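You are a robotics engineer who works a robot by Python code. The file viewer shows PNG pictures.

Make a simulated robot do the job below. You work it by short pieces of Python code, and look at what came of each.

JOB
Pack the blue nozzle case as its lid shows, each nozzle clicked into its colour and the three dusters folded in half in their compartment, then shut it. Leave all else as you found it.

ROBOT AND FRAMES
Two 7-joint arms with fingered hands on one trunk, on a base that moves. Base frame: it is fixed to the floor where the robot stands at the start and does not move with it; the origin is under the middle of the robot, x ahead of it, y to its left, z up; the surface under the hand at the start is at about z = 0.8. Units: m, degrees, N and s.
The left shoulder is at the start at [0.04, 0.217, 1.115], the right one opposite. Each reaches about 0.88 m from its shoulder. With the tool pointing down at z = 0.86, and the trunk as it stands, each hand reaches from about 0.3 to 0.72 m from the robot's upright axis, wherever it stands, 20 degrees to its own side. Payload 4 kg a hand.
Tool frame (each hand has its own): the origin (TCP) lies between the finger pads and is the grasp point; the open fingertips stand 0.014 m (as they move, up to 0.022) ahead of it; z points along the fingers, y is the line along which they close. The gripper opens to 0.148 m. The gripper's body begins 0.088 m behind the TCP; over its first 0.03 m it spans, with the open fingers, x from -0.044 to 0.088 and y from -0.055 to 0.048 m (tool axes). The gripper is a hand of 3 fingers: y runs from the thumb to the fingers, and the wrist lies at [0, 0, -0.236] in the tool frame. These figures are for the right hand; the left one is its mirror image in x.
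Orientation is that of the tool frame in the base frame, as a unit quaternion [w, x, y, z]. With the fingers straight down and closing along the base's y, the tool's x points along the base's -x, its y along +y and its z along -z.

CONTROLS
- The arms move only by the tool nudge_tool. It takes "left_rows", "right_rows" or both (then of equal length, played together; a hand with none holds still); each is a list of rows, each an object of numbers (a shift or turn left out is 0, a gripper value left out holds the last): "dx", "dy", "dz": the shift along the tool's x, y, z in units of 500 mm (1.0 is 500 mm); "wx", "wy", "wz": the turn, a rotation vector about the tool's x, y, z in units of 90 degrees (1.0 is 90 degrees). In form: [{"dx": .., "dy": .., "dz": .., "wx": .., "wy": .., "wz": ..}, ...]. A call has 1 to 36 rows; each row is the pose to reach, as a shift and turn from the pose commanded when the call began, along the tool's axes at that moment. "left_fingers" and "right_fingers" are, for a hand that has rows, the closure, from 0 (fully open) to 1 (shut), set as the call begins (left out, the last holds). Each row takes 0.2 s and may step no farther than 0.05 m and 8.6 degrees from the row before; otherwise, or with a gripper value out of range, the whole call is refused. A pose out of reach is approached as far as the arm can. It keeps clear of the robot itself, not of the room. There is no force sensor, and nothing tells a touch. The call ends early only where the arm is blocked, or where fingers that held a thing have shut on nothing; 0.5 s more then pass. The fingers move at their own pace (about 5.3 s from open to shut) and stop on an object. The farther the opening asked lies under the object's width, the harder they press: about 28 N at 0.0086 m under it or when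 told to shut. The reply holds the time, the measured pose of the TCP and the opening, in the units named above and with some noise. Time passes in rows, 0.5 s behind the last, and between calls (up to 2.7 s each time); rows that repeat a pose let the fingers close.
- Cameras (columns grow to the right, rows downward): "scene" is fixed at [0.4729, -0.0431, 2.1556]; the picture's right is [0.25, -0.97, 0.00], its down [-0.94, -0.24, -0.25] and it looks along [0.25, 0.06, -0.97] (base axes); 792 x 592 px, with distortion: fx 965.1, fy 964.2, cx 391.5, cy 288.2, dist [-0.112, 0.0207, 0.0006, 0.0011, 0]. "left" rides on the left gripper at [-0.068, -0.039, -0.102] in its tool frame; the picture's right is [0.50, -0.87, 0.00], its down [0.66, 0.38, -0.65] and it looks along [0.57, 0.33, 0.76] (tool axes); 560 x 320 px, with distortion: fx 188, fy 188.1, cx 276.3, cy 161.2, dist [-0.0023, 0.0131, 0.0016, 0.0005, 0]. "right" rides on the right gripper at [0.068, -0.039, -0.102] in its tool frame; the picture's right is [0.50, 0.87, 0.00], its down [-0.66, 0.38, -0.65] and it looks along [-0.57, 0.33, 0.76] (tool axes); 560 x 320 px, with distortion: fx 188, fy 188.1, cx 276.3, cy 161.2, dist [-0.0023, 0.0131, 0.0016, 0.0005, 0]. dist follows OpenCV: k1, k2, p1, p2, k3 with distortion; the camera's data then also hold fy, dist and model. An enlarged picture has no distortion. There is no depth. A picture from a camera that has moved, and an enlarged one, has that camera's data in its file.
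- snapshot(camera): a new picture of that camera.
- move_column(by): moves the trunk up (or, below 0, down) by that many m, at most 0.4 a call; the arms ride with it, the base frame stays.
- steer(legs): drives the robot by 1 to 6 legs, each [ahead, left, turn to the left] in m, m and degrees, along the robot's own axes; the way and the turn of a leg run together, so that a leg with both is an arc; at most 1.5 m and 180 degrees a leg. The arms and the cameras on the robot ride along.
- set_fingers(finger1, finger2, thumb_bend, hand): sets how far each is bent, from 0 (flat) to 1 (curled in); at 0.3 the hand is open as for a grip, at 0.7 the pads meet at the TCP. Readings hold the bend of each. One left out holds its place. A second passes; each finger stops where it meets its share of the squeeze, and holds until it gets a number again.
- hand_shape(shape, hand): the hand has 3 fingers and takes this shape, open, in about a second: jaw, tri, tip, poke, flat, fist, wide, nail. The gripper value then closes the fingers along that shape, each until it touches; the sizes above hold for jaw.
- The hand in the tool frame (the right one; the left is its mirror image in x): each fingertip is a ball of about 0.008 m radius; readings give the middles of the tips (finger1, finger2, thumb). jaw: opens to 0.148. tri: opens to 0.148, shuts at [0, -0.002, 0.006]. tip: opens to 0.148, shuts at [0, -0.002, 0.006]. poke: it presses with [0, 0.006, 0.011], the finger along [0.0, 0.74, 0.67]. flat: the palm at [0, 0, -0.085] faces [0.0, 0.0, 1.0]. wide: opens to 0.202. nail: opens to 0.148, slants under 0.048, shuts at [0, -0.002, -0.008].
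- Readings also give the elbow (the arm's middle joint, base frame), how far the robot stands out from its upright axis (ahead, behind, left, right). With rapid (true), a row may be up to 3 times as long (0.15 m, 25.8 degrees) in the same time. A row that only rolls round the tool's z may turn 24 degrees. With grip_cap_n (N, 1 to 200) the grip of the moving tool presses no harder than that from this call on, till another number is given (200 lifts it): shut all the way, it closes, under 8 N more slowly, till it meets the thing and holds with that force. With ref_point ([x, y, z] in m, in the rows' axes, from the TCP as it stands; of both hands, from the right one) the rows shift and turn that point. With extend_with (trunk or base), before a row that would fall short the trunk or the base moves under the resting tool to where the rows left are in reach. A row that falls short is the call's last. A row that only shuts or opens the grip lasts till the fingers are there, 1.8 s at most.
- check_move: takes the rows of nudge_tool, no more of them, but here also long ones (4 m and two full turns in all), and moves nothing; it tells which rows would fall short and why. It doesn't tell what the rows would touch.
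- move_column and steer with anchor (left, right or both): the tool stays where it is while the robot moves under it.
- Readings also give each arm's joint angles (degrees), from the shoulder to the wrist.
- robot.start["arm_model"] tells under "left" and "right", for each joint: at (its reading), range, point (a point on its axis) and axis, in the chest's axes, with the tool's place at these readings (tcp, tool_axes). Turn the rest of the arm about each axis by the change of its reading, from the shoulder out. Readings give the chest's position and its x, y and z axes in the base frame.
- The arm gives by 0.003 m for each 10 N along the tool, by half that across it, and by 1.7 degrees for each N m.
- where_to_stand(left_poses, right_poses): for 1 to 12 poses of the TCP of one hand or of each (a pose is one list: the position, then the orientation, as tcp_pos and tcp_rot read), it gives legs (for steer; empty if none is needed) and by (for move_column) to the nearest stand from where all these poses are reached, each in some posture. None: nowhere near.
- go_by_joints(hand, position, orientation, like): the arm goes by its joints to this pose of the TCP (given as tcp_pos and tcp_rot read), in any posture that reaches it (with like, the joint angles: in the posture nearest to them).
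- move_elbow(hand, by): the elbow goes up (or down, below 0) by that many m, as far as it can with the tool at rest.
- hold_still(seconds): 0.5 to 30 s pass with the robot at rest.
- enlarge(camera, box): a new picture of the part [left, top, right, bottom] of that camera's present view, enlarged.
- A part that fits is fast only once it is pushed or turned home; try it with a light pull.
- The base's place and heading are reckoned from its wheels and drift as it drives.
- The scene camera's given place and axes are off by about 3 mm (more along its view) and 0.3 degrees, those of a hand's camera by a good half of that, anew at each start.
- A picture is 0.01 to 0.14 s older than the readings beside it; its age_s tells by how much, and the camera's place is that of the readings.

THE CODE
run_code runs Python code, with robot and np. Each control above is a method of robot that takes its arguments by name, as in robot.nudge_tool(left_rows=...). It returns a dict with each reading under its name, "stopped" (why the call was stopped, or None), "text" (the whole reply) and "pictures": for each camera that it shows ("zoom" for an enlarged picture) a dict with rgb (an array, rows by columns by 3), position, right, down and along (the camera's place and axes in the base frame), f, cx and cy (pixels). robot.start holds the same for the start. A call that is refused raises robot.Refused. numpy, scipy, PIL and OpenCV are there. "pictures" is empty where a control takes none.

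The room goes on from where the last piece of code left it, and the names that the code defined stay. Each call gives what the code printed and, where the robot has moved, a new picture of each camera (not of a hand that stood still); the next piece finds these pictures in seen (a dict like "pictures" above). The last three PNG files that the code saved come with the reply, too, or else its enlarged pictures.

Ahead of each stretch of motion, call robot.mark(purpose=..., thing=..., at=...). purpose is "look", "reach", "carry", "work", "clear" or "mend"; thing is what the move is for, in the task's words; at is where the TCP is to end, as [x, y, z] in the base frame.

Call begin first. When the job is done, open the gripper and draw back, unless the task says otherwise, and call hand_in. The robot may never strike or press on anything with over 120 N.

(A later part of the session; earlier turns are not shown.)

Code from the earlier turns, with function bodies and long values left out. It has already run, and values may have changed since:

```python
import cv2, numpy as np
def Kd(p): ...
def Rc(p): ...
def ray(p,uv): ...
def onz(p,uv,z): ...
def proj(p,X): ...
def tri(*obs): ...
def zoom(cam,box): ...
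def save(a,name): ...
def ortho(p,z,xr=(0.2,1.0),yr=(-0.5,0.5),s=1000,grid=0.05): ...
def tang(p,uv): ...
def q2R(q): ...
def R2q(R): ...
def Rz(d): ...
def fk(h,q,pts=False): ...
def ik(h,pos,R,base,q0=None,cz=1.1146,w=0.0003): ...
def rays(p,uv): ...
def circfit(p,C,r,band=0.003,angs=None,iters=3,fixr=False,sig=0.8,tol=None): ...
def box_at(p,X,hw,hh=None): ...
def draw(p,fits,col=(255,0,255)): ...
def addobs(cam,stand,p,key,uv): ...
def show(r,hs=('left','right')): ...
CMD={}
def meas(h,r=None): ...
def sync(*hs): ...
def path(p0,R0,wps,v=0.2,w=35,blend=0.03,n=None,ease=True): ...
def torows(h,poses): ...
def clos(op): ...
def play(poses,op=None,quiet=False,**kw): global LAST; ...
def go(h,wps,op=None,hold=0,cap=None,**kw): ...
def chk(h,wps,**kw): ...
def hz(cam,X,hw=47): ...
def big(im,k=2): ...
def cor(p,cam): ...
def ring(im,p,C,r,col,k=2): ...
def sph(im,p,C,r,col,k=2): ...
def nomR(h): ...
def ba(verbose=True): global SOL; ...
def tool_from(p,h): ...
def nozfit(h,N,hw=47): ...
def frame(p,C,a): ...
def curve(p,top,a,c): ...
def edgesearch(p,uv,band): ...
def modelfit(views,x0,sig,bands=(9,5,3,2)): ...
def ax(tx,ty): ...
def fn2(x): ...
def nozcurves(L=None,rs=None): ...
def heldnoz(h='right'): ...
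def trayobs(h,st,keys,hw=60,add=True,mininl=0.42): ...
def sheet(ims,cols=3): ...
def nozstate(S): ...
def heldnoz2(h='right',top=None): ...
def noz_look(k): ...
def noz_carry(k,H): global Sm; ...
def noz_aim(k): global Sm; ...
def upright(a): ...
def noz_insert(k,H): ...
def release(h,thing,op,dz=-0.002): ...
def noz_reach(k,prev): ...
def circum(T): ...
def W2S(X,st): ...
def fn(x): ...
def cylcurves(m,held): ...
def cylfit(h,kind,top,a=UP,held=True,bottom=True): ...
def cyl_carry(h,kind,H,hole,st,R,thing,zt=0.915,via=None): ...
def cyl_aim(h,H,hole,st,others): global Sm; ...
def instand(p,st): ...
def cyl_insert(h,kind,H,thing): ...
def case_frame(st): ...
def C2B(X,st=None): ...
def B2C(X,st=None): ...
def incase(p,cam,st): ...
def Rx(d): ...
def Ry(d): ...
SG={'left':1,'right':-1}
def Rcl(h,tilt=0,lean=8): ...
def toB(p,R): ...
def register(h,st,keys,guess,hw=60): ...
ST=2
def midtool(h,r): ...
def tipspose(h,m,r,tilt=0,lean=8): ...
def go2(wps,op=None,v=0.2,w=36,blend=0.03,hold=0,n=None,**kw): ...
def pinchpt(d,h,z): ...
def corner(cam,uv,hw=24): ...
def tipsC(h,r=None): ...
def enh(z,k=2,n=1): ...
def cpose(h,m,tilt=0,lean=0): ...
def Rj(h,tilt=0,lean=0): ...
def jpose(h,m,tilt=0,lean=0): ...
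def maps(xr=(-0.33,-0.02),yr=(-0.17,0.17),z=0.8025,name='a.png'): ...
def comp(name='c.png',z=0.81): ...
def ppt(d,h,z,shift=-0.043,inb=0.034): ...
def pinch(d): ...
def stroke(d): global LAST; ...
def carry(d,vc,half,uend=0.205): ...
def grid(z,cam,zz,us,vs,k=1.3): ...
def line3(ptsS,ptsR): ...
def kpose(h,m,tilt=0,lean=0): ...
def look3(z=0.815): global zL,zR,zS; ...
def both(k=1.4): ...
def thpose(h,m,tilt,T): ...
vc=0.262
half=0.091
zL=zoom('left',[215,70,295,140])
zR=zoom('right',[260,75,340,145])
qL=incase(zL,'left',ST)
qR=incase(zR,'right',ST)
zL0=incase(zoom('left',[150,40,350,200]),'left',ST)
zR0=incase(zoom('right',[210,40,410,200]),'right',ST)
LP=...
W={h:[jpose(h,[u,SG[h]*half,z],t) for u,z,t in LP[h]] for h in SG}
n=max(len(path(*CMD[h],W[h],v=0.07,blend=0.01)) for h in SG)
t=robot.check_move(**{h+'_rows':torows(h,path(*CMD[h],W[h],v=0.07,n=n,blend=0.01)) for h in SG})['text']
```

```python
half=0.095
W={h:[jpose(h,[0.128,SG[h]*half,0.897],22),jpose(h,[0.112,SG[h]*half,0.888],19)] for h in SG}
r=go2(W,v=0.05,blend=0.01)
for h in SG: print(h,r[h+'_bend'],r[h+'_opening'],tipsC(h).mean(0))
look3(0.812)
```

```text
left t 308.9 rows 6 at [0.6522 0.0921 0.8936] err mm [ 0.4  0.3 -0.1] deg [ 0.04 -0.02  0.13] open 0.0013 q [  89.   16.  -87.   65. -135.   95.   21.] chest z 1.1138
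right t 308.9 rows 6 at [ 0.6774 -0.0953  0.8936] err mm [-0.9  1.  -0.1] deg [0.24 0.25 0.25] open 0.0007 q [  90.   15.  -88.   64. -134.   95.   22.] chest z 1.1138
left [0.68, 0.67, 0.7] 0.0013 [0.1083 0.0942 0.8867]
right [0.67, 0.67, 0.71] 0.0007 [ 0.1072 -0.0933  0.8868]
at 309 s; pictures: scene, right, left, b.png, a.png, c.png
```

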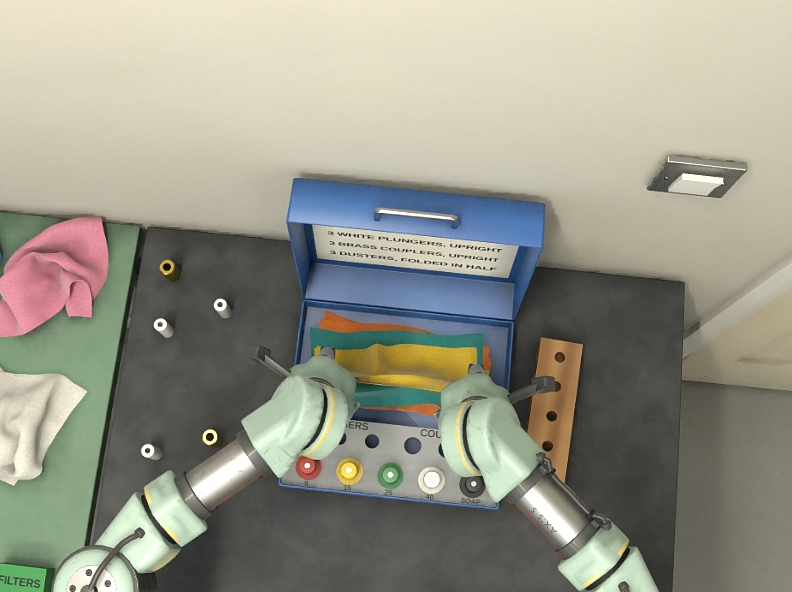

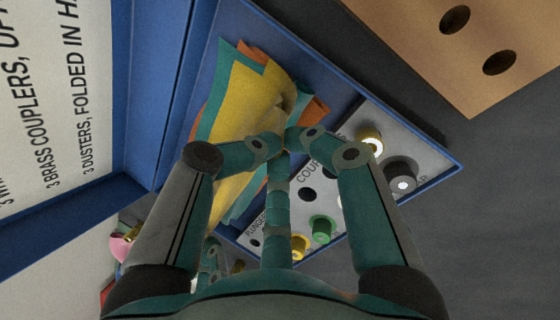

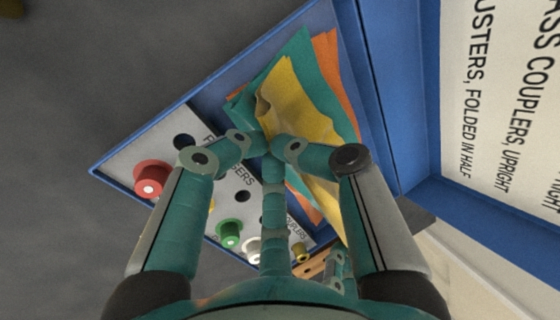

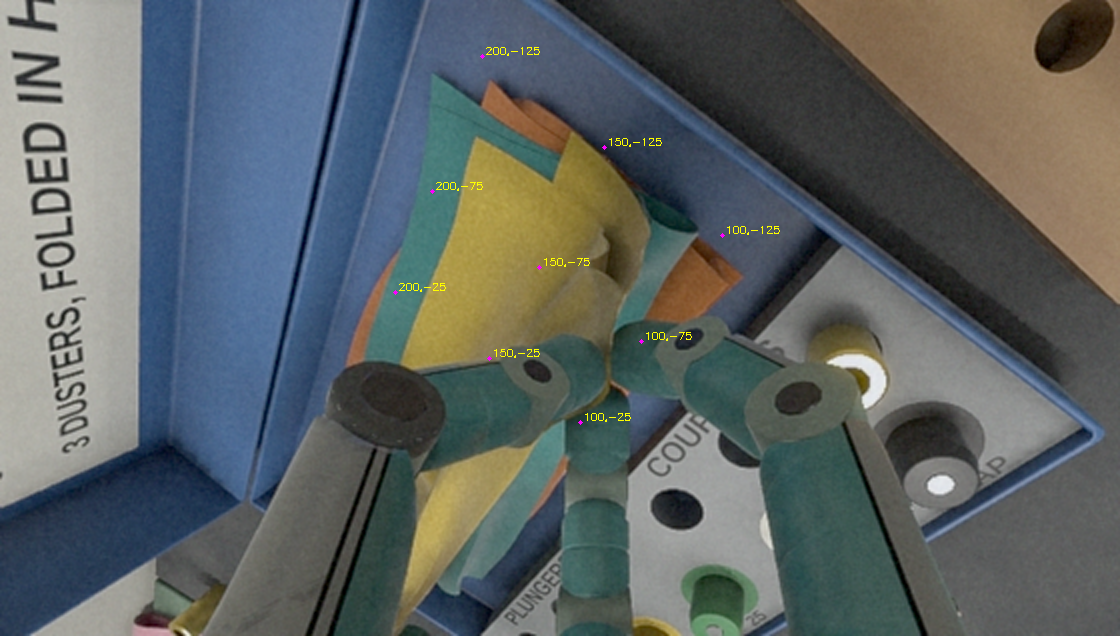

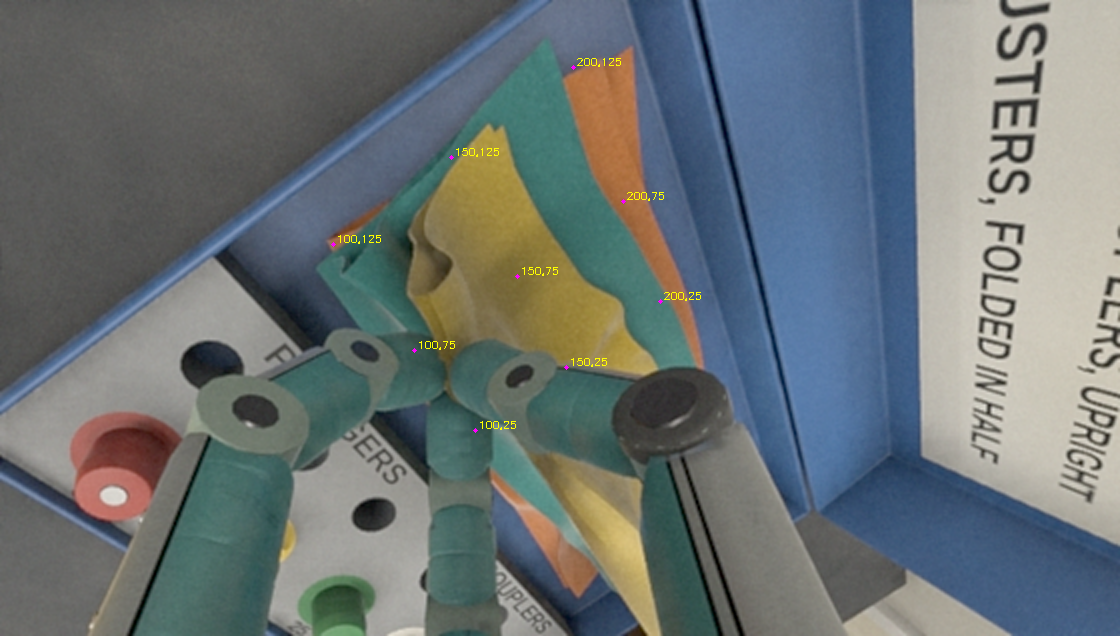

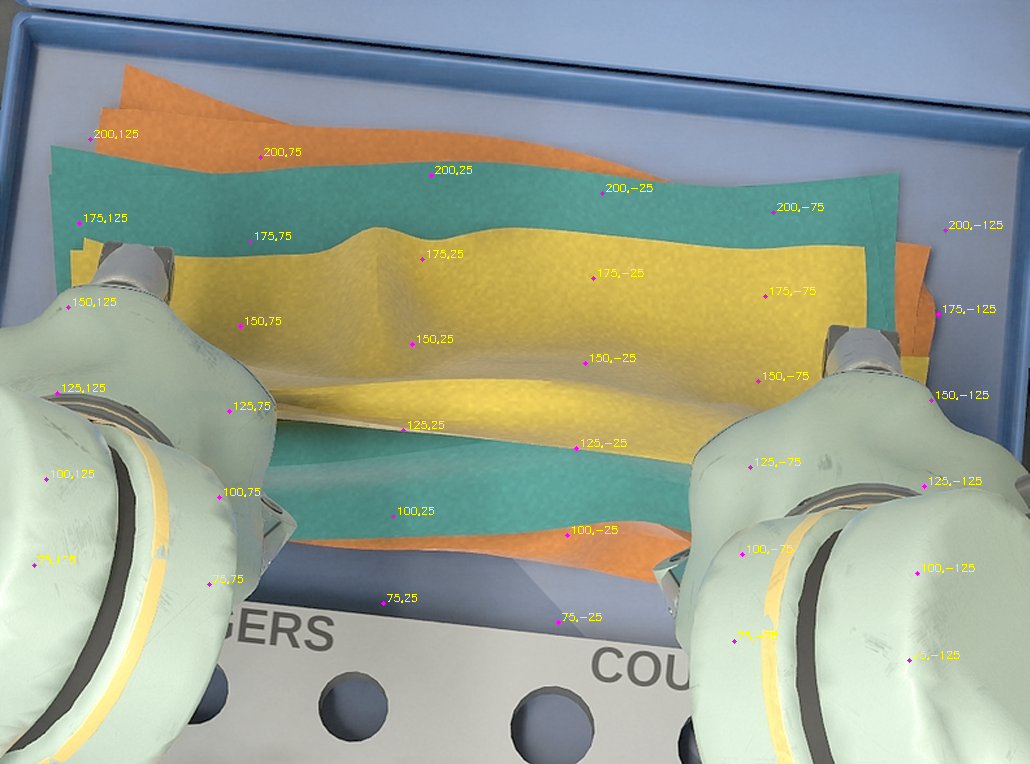

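```python
robot.mark(purpose='mend',thing='yellow duster',at=jpose('right',[0.158,-0.095,0.897],27)[0].tolist())
W={h:[jpose(h,[u,SG[h]*half,z],t) for u,z,t in [(0.15,0.94,26),(0.18,0.972,32),(0.213,0.968,36)]] for h in SG}
W2={h:[jpose(h,[u,SG[h]*half,z],t) for u,z,t in [(0.194,0.937,33),(0.158,0.897,27)]] for h in SG}
t=robot.check_move(**{h+'_rows':torows(h,path(*CMD[h],W[h]+W2[h],v=0.09,n=18,blend=0.01)) for h in SG})['text']; print(t[:200])
if 'every row' in t:
    ps={h:path(*CMD[h],W[h],v=0.1,blend=0.015,n=9) for h in SG}
    for h in SG: ps[h]+=[ps[h][-1]]+path(*ps[h][-1],W2[h],v=0.07,blend=0.01,n=8)
    r=play(ps)
    for h in SG: print(h,r[h+'_bend'],r[h+'_opening'],tipsC(h).mean(0))
    look3(0.812)
```

```text
every row is in reach
left fingertips at the last pose, as now bent (base frame): [[0.691, 0.106, 0.892], [0.694, 0.088, 0.893], [0.701, 0.099, 0.902]]
right fingertips at the last pose, as now bent (
left t 313.0 rows 18 at [0.6963 0.0983 0.9025] err mm [-0.3  0.2  0.2] deg [ 0.01 -0.13 -0.01] open 0.0013 q [  89.   14.  -87.   59. -138.   87.   23.] chest z 1.1138
right t 313.0 rows 18 at [ 0.7228 -0.0892  0.9023] err mm [-0.3  0.8 -0. ] deg [-0.02  0.01  0.08] open 0.0007 q [  89.   13.  -88.   58. -137.   86.   23.] chest z 1.1138
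left [0.68, 0.67, 0.7] 0.0013 [0.1538 0.0942 0.8954]
right [0.67, 0.67, 0.71] 0.0007 [ 0.154  -0.0936  0.8953]
at 313 s; pictures: scene, right, left, b.png, a.png, c.png
```

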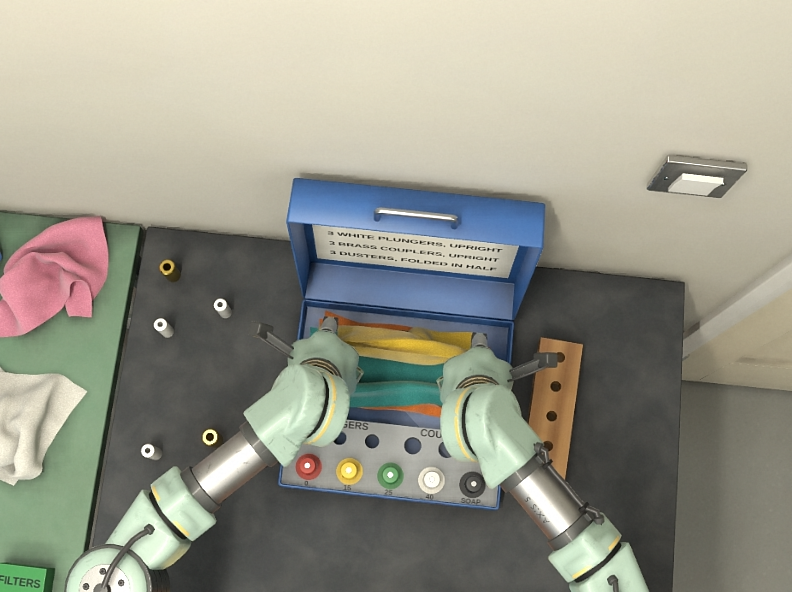

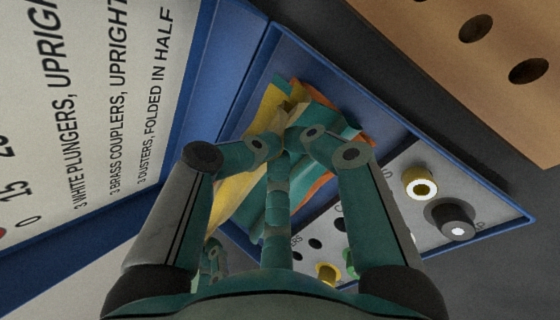

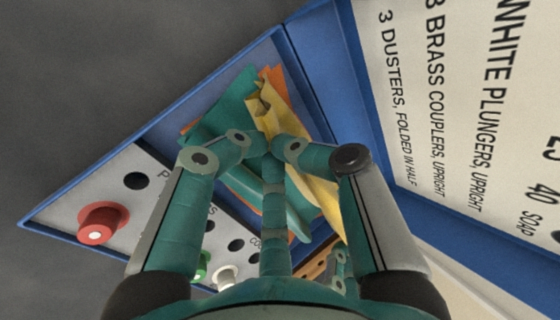

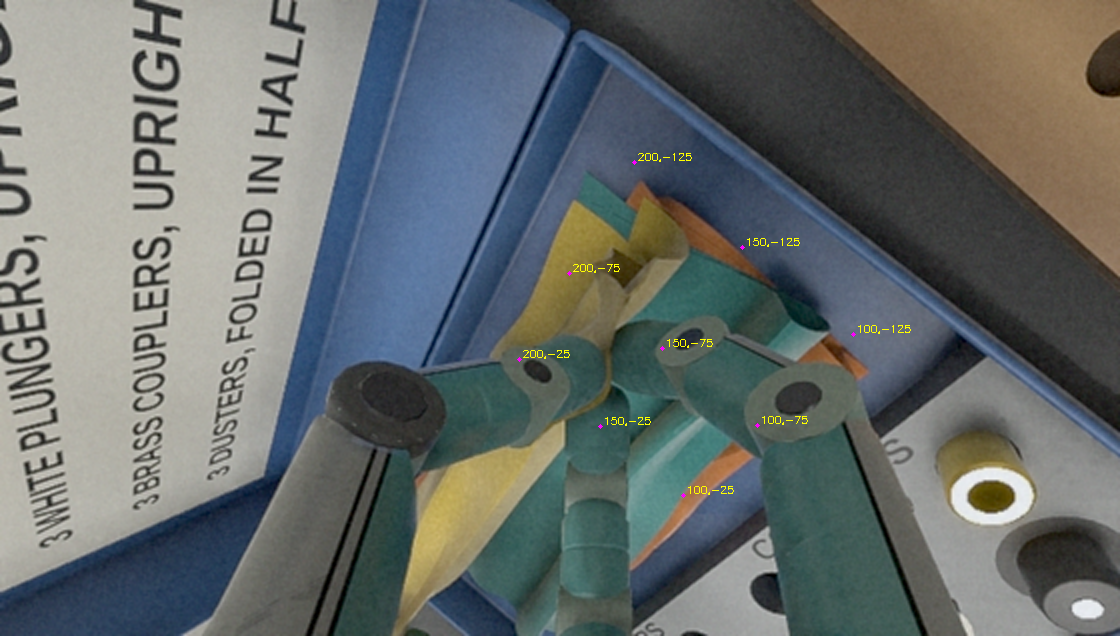

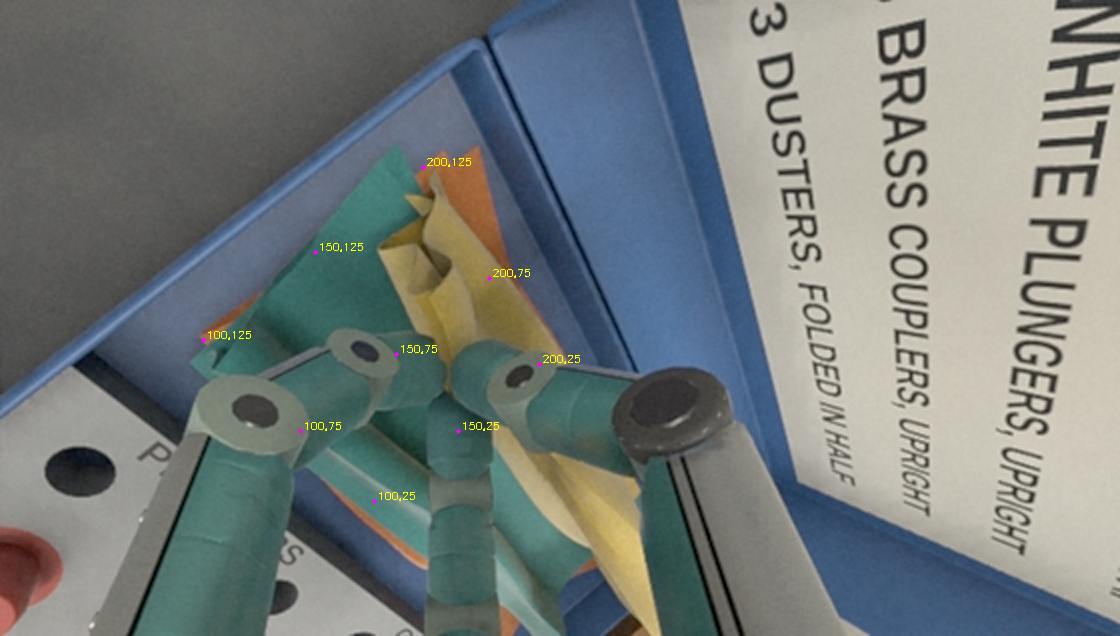

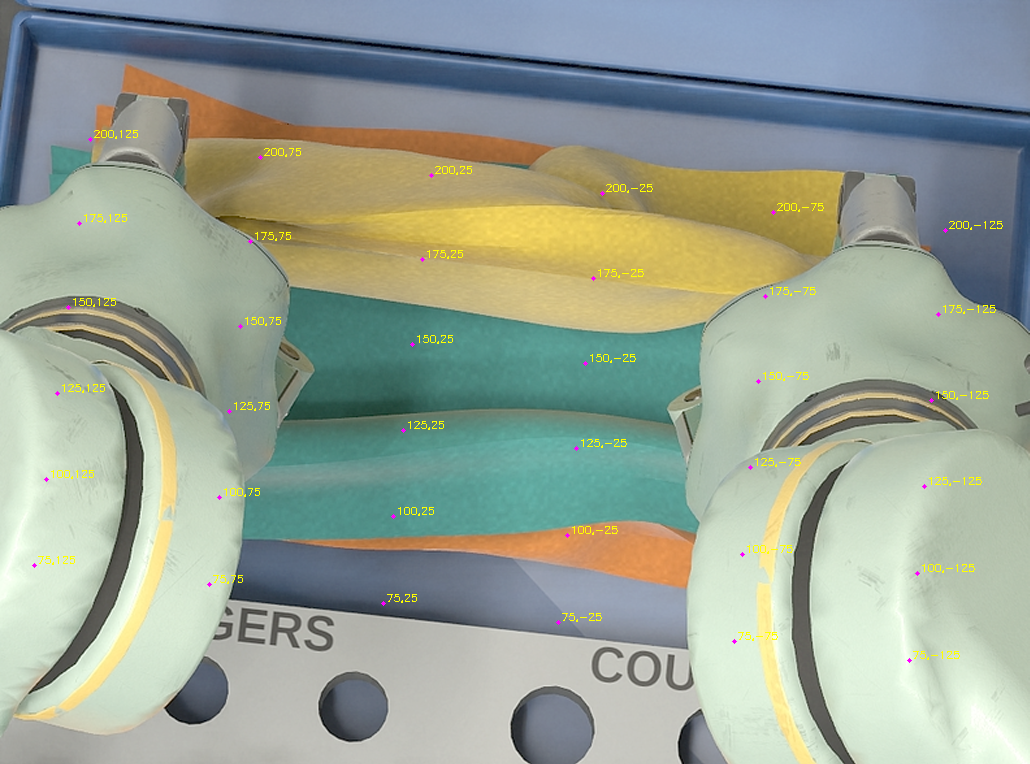

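```python
zL=zoom('left',[225,55,305,135]); save(grid(zL,'left',0.812,[0.175,0.2,0.225],[0.125,0.1,0.075],k=2.0),'a.png')
zS=zoom('scene',[315,310,425,370]); save(enh(zS,1.3),'b.png')
```

```text
at 313 s; pictures: a.png, b.png
```

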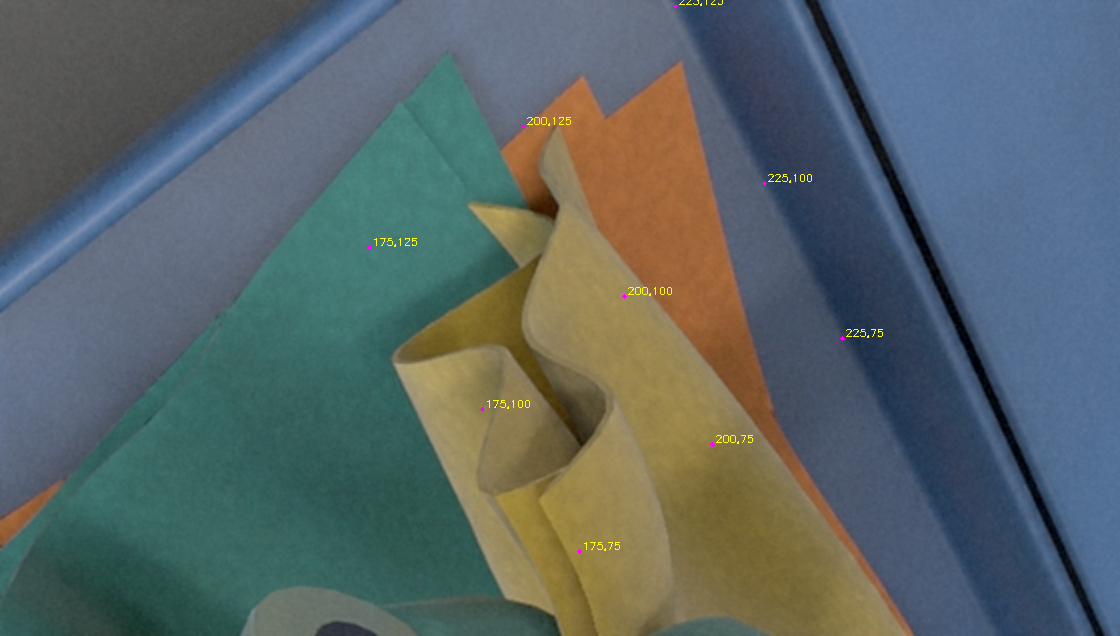

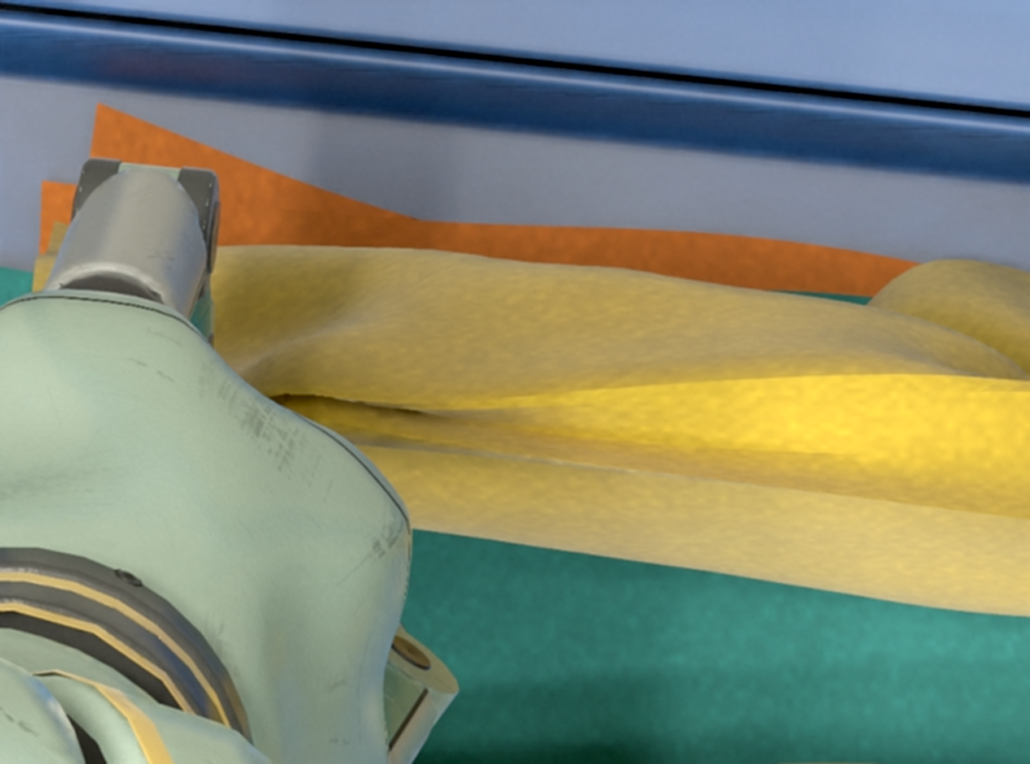

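```python
W={'left':[jpose('left',[0.135,half,0.899],23)],'right':[jpose('right',[0.139,-half,0.894],23)]}
r=go2(W,v=0.05,blend=0.01)
for h in SG: print(h,r[h+'_bend'],r[h+'_opening'],tipsC(h).mean(0))
look3(0.812)
```

```text
left t 314.7 rows 5 at [0.6737 0.0958 0.9045] err mm [-0.5  0.8 -0. ] deg [-0.06  0.03 -0.  ] open 0.0013 q [  89.   15.  -86.   62. -137.   92.   21.] chest z 1.1136
right t 314.7 rows 5 at [ 0.704  -0.0922  0.8998] err mm [-0.6  0.4  0.3] deg [-0.07  0.18  0.  ] open 0.0007 q [  90.   13.  -88.   60. -135.   90.   22.] chest z 1.1136
left [0.68, 0.67, 0.7] 0.0013 [0.1305 0.0948 0.8975]
right [0.67, 0.67, 0.71] 0.0007 [ 0.1345 -0.0939  0.8929]
at 315 s; pictures: scene, right, left, b.png, a.png, c.png
```

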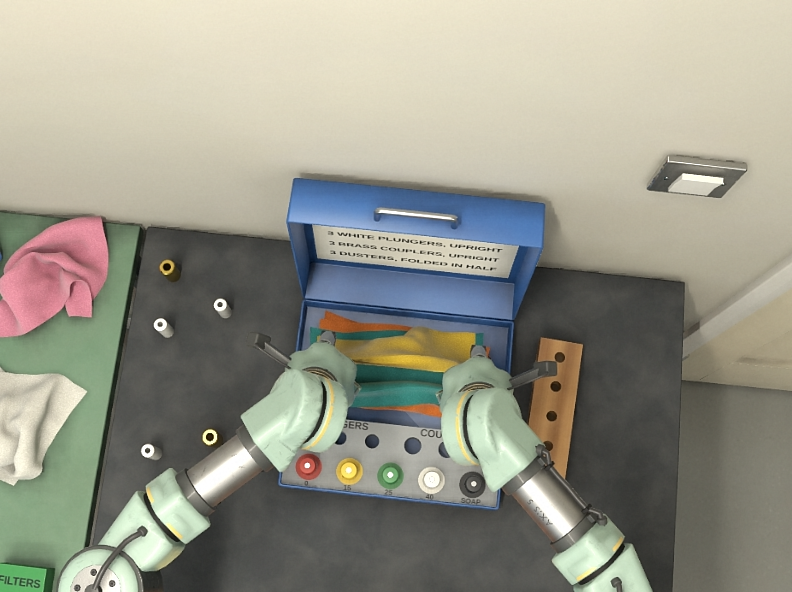

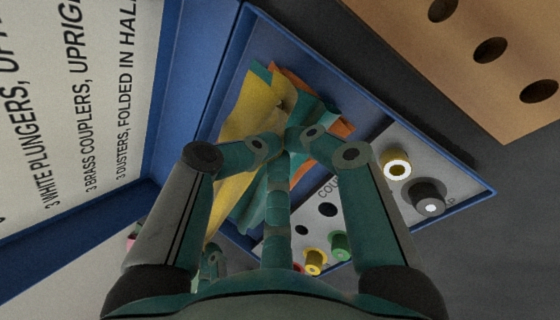

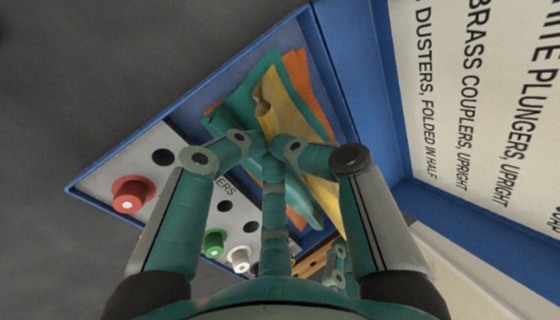

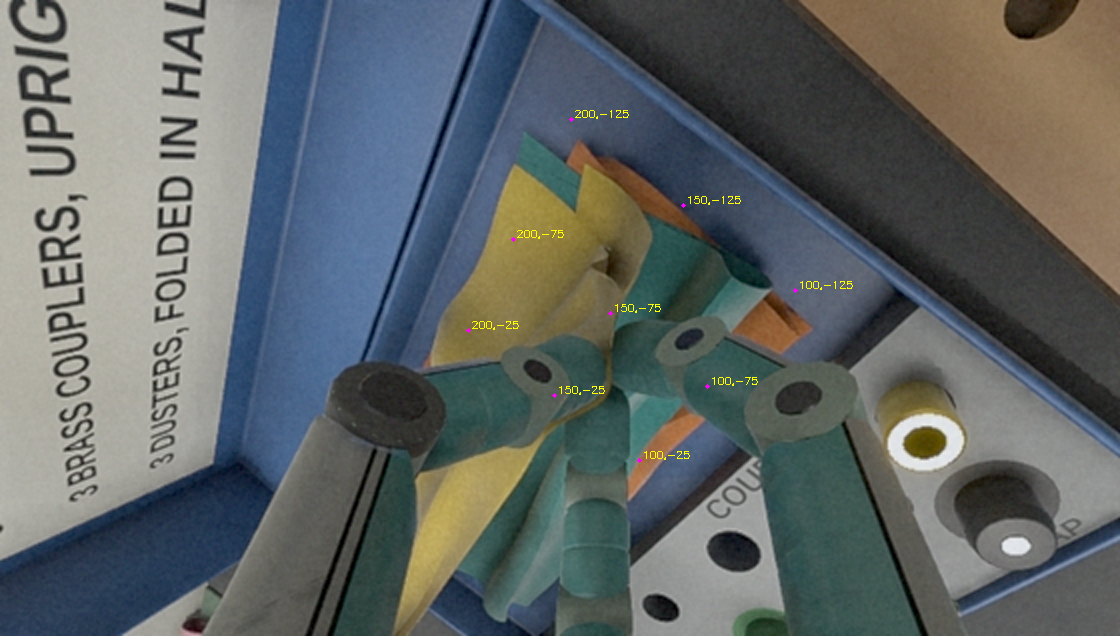

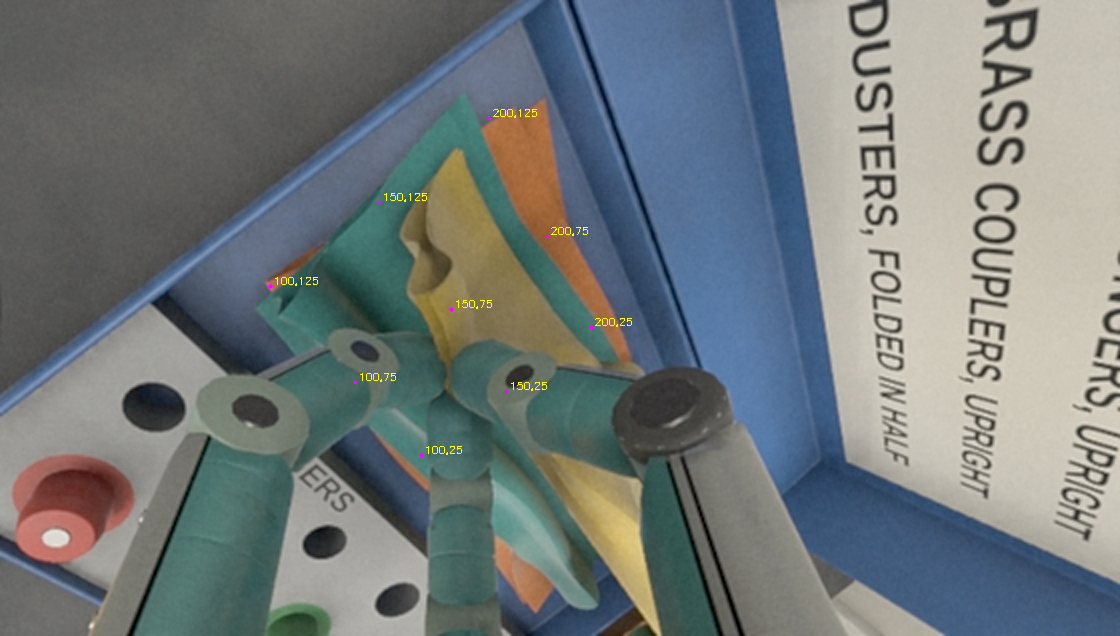

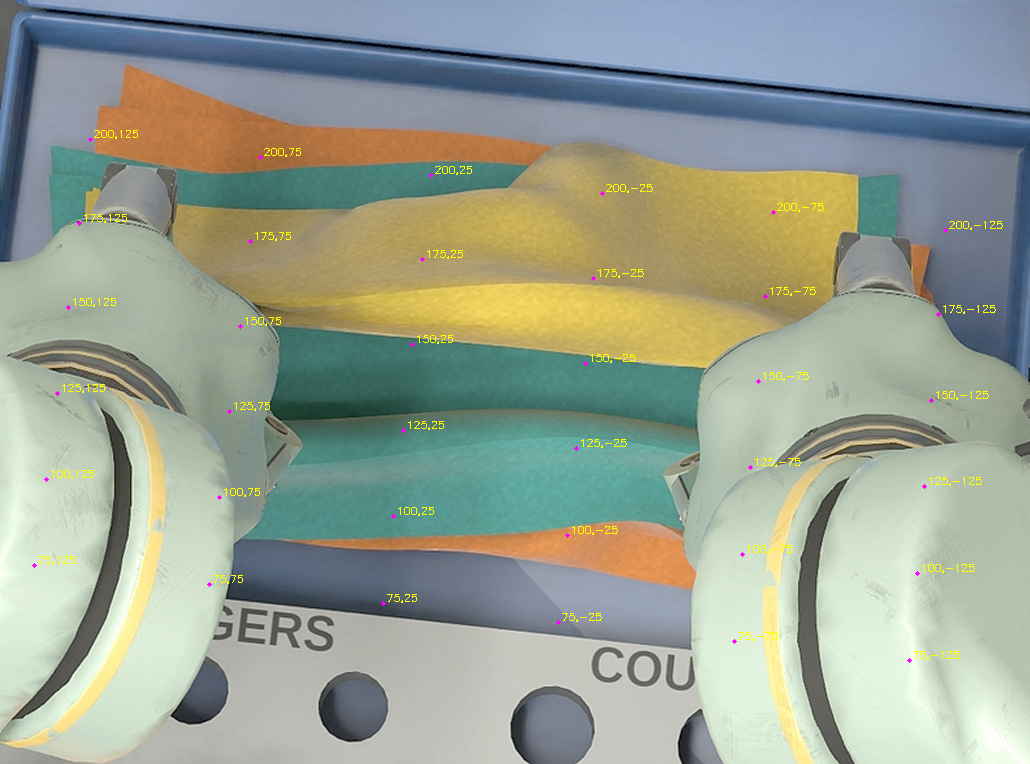

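```python
robot.mark(purpose='carry',thing='yellow duster',at=jpose('right',[0.081,-0.094,0.841],10)[0].tolist())
W={'left':[jpose('left',[0.108,0.095,0.873],17),jpose('left',[0.081,0.094,0.846],11),jpose('left',[0.079,0.094,0.840],10)],'right':[jpose('right',[0.111,-0.095,0.869],17),jpose('right',[0.084,-0.094,0.846],11),jpose('right',[0.081,-0.094,0.841],10)]}
r=go2(W,v=0.06,blend=0.006)
for h in SG: print(h,r[h+'_bend'],r[h+'_opening'],tipsC(h).mean(0))
look3(0.815)
```

```text
left t 317.2 rows 9 at [0.6198 0.0862 0.8462] err mm [-0.4 -0.2  0.3] deg [ 0.05 -0.16 -0.11] open 0.0013 q [  86.   15.  -88.   63. -132.   98.   18.] chest z 1.1136
right t 317.2 rows 9 at [ 0.6478 -0.099   0.847 ] err mm [-0.6  0.5  0.1] deg [0.17 0.01 0.23] open 0.0005 q [  87.   14.  -90.   62. -129.   97.   19.] chest z 1.1136
left [0.68, 0.67, 0.7] 0.0013 [0.0743 0.0929 0.8398]
right [0.67, 0.67, 0.71] 0.0005 [ 0.0764 -0.0928  0.8406]
at 317 s; pictures: scene, right, left, b.png, a.png, c.png
```

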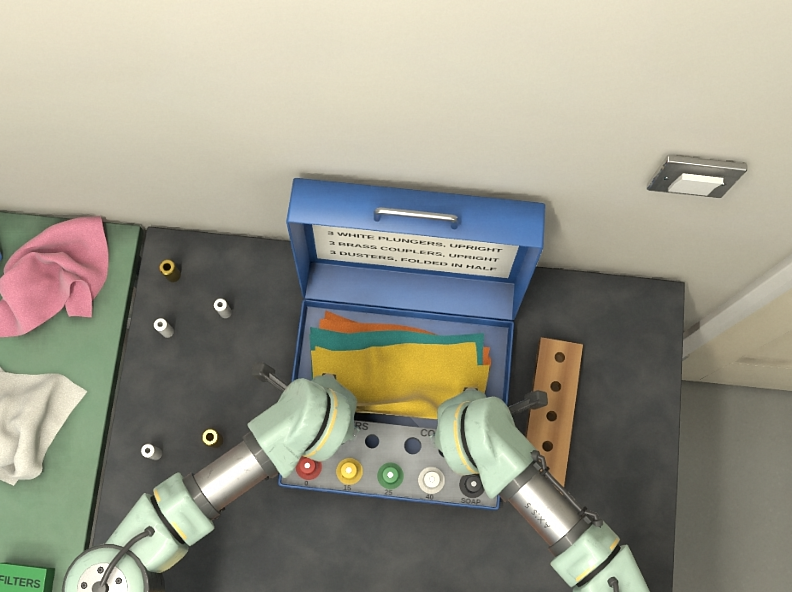

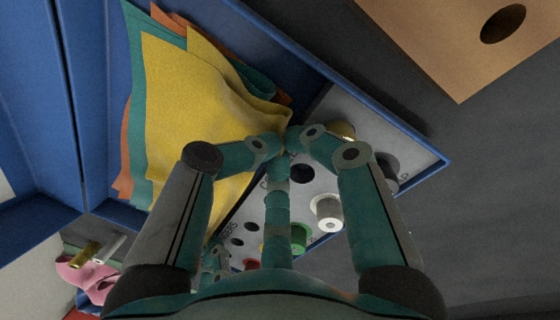

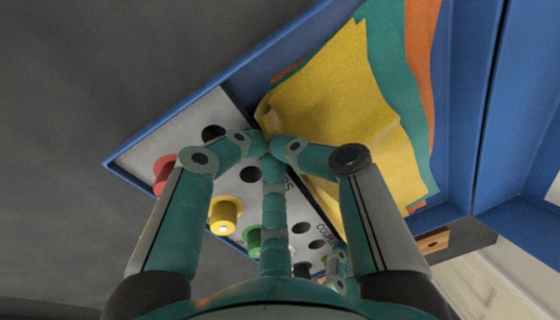

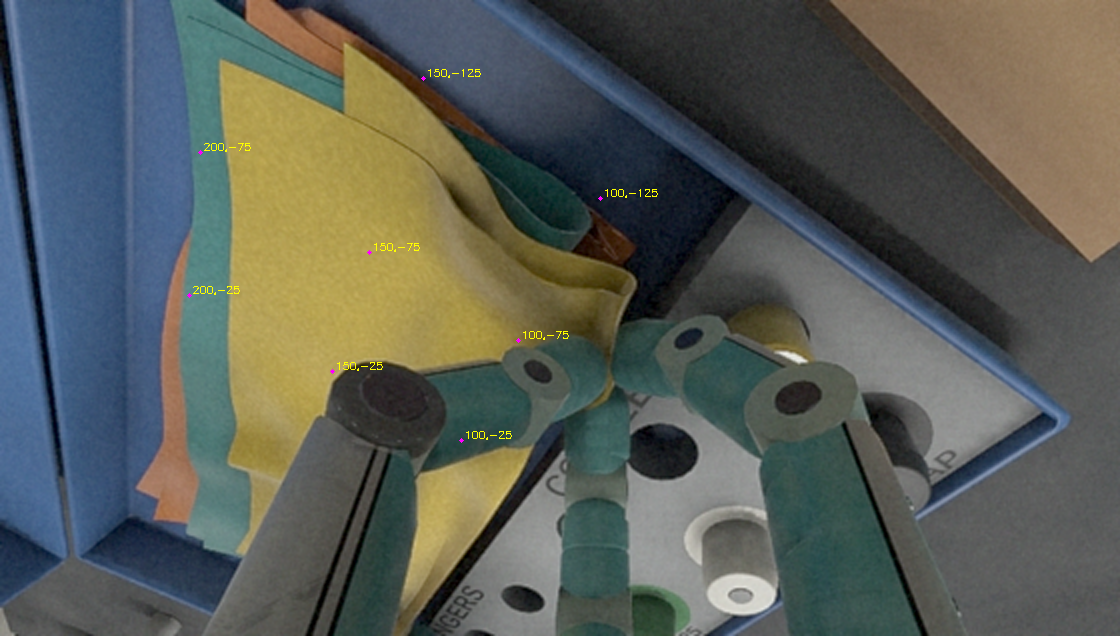

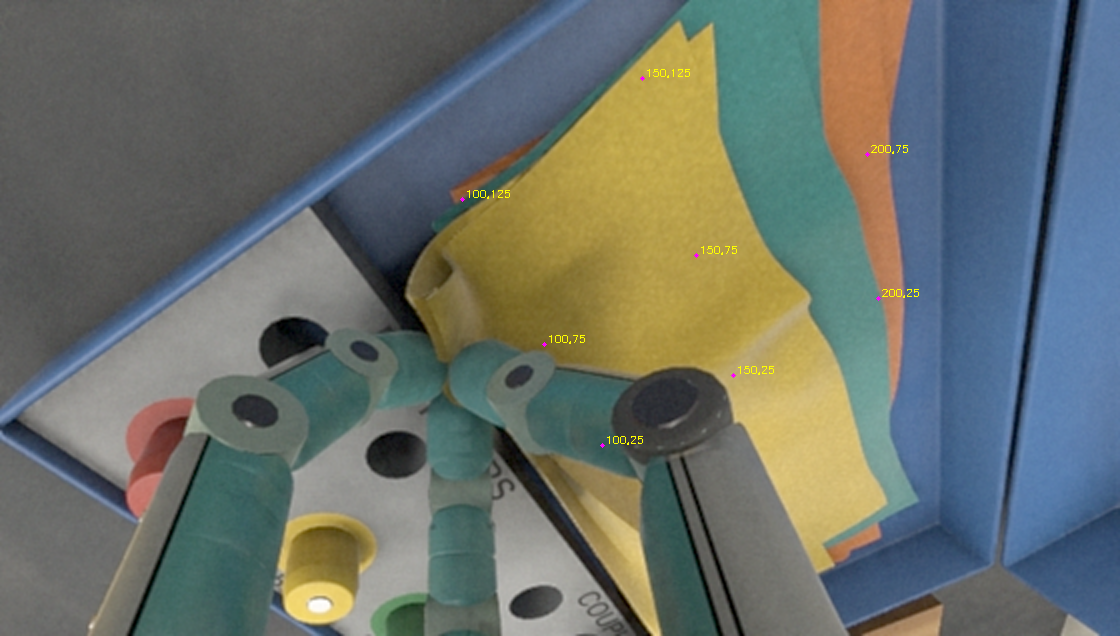

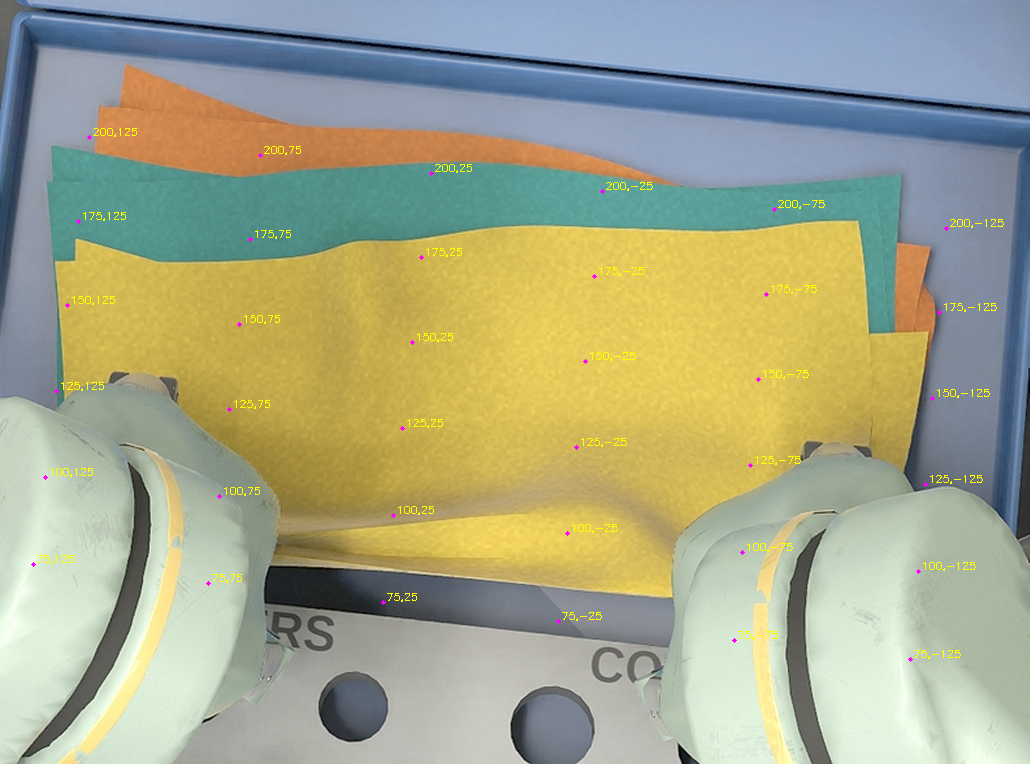

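```python
robot.mark(purpose='clear',thing='yellow duster',at=jpose('right',[0.08,-0.094,0.89],10)[0].tolist())
for h in SG:
    r=robot.set_fingers(thumb_bend=0.47,hand=h); LAST=r
W={h:[jpose(h,[0.083,SG[h]*0.094,0.85],10),jpose(h,[0.075,SG[h]*0.097,0.895],10)] for h in SG}
r=go2(W,v=0.1,blend=0.006)
look3(0.815)
```

```text
left t 320.8 rows 5 at [0.6153 0.0891 0.9012] err mm [-0.5  0.3  0.3] deg [ 0.05 -0.16 -0.11] open 0.0413 q [  91.   16.  -88.   66. -130.  103.   17.] chest z 1.1155
right t 320.8 rows 5 at [ 0.6421 -0.1028  0.9005] err mm [-0.7  0.5 -0.4] deg [0.17 0.01 0.23] open 0.041 q [  91.   16.  -88.   65. -130.  103.   17.] chest z 1.1155
at 321 s; pictures: scene, right, left, b.png, a.png, c.png
```

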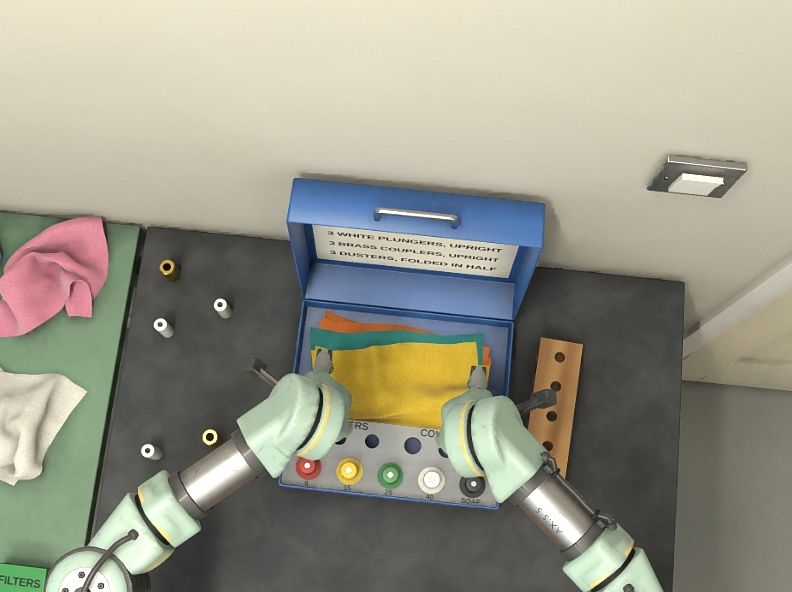

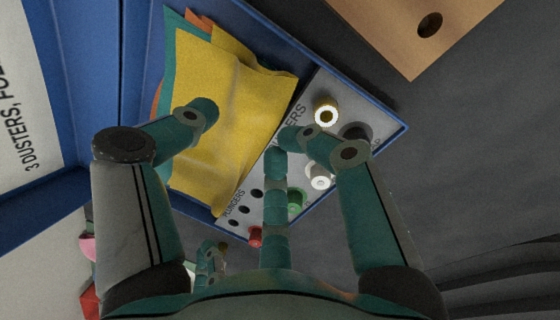

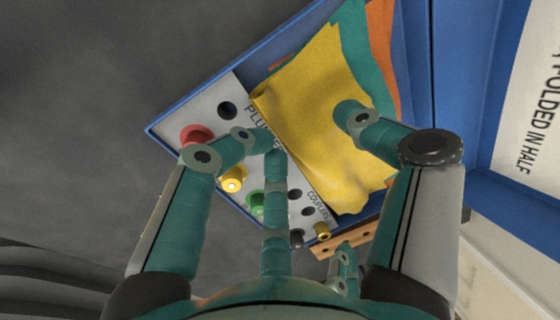

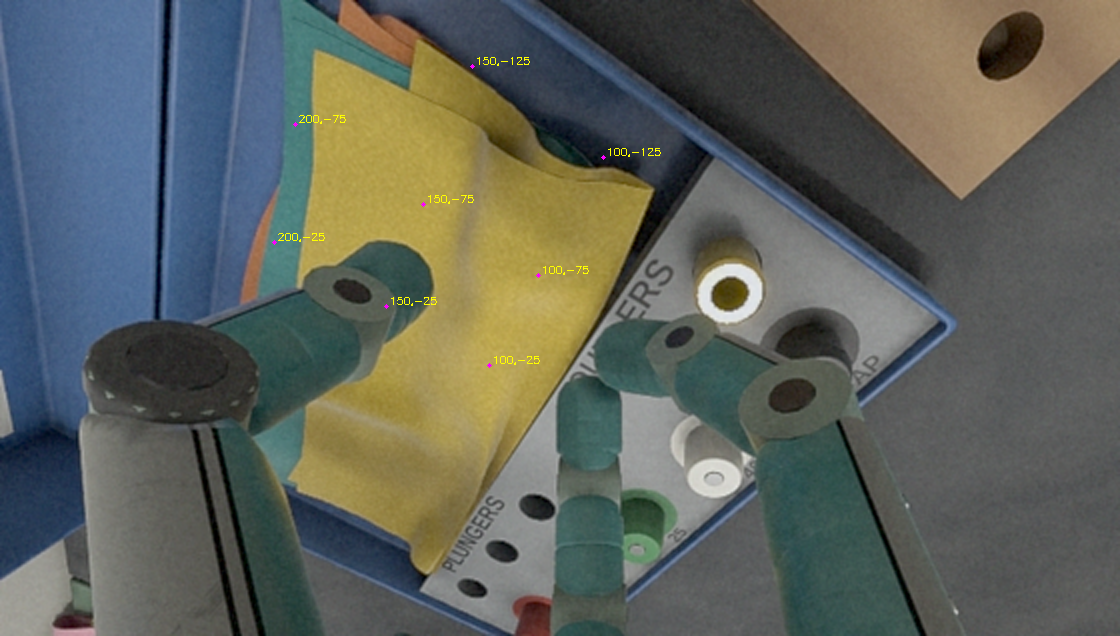

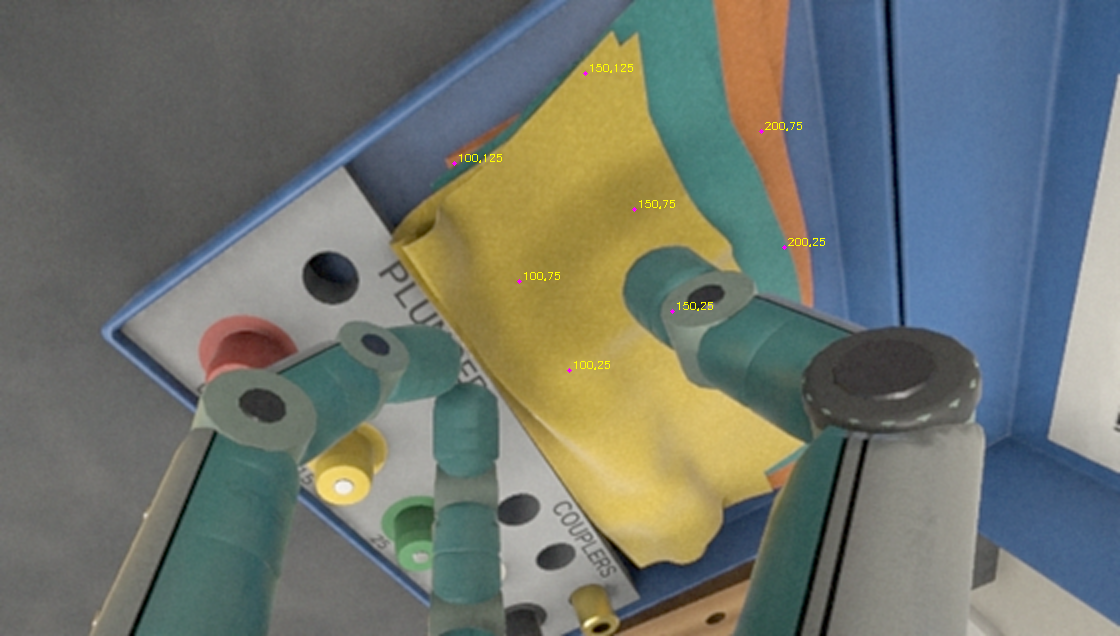

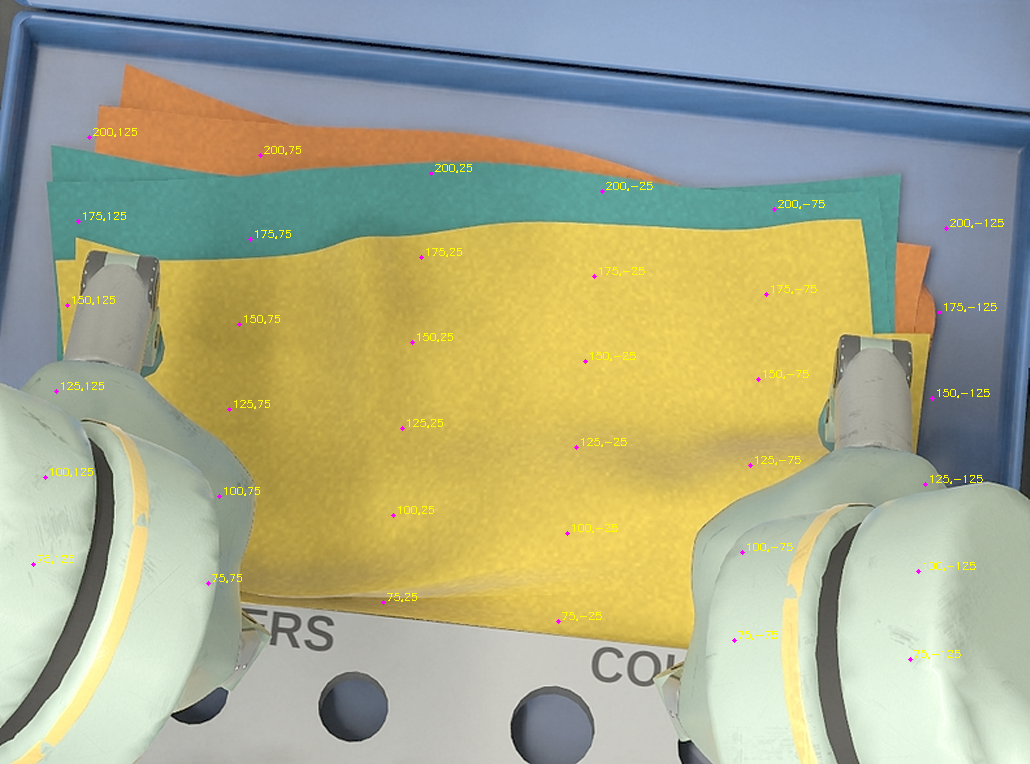

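```python
robot.mark(purpose='work',thing='yellow duster',at=jpose('right',[0.174,-0.104,0.818],23)[0].tolist())
r=robot.set_fingers(thumb_bend=0.63,hand='right'); LAST=r
TF=np.mean(r['right_fingertips'][:2],0); print(TF)
W=[thpose('right',[0.175,-0.085,0.86],23,TF),thpose('right',[0.187,-0.084,0.835],24.5,TF),thpose('right',[0.187,-0.084,0.8158],24.5,TF)]
print(robot.check_move(right_rows=torows('right',path(*CMD['right'],W,v=0.1)))['text'][:100])
r=go('right',W,v=0.1,blend=0.012,hold=1); print(tipsC('right'))
zR=zoom('right',[190,40,370,220]); save(grid(zR,'right',0.813,[0.15,0.175,0.2],[-0.125,-0.1,-0.075],k=2.0),'b.png')
```

```text
[-0.0001  0.0051  0.0061]
every row is in reach
right fingertips at the last pose, as now bent (base frame): [[0.754, -0.083, 
right t 324.2 rows 11 at [ 0.758  -0.0718  0.8236] err mm [3.  2.7 0.2] deg [0.11 0.2  0.23] open 0.0124 q [  84.   -6.  -92.   15. -119.   72.    4.] chest z 1.1122
[[ 0.19   -0.0893  0.8165]
 [ 0.1913 -0.0725  0.8165]
 [ 0.2146 -0.0808  0.8264]]
at 324 s; pictures: scene, right, b.png
```

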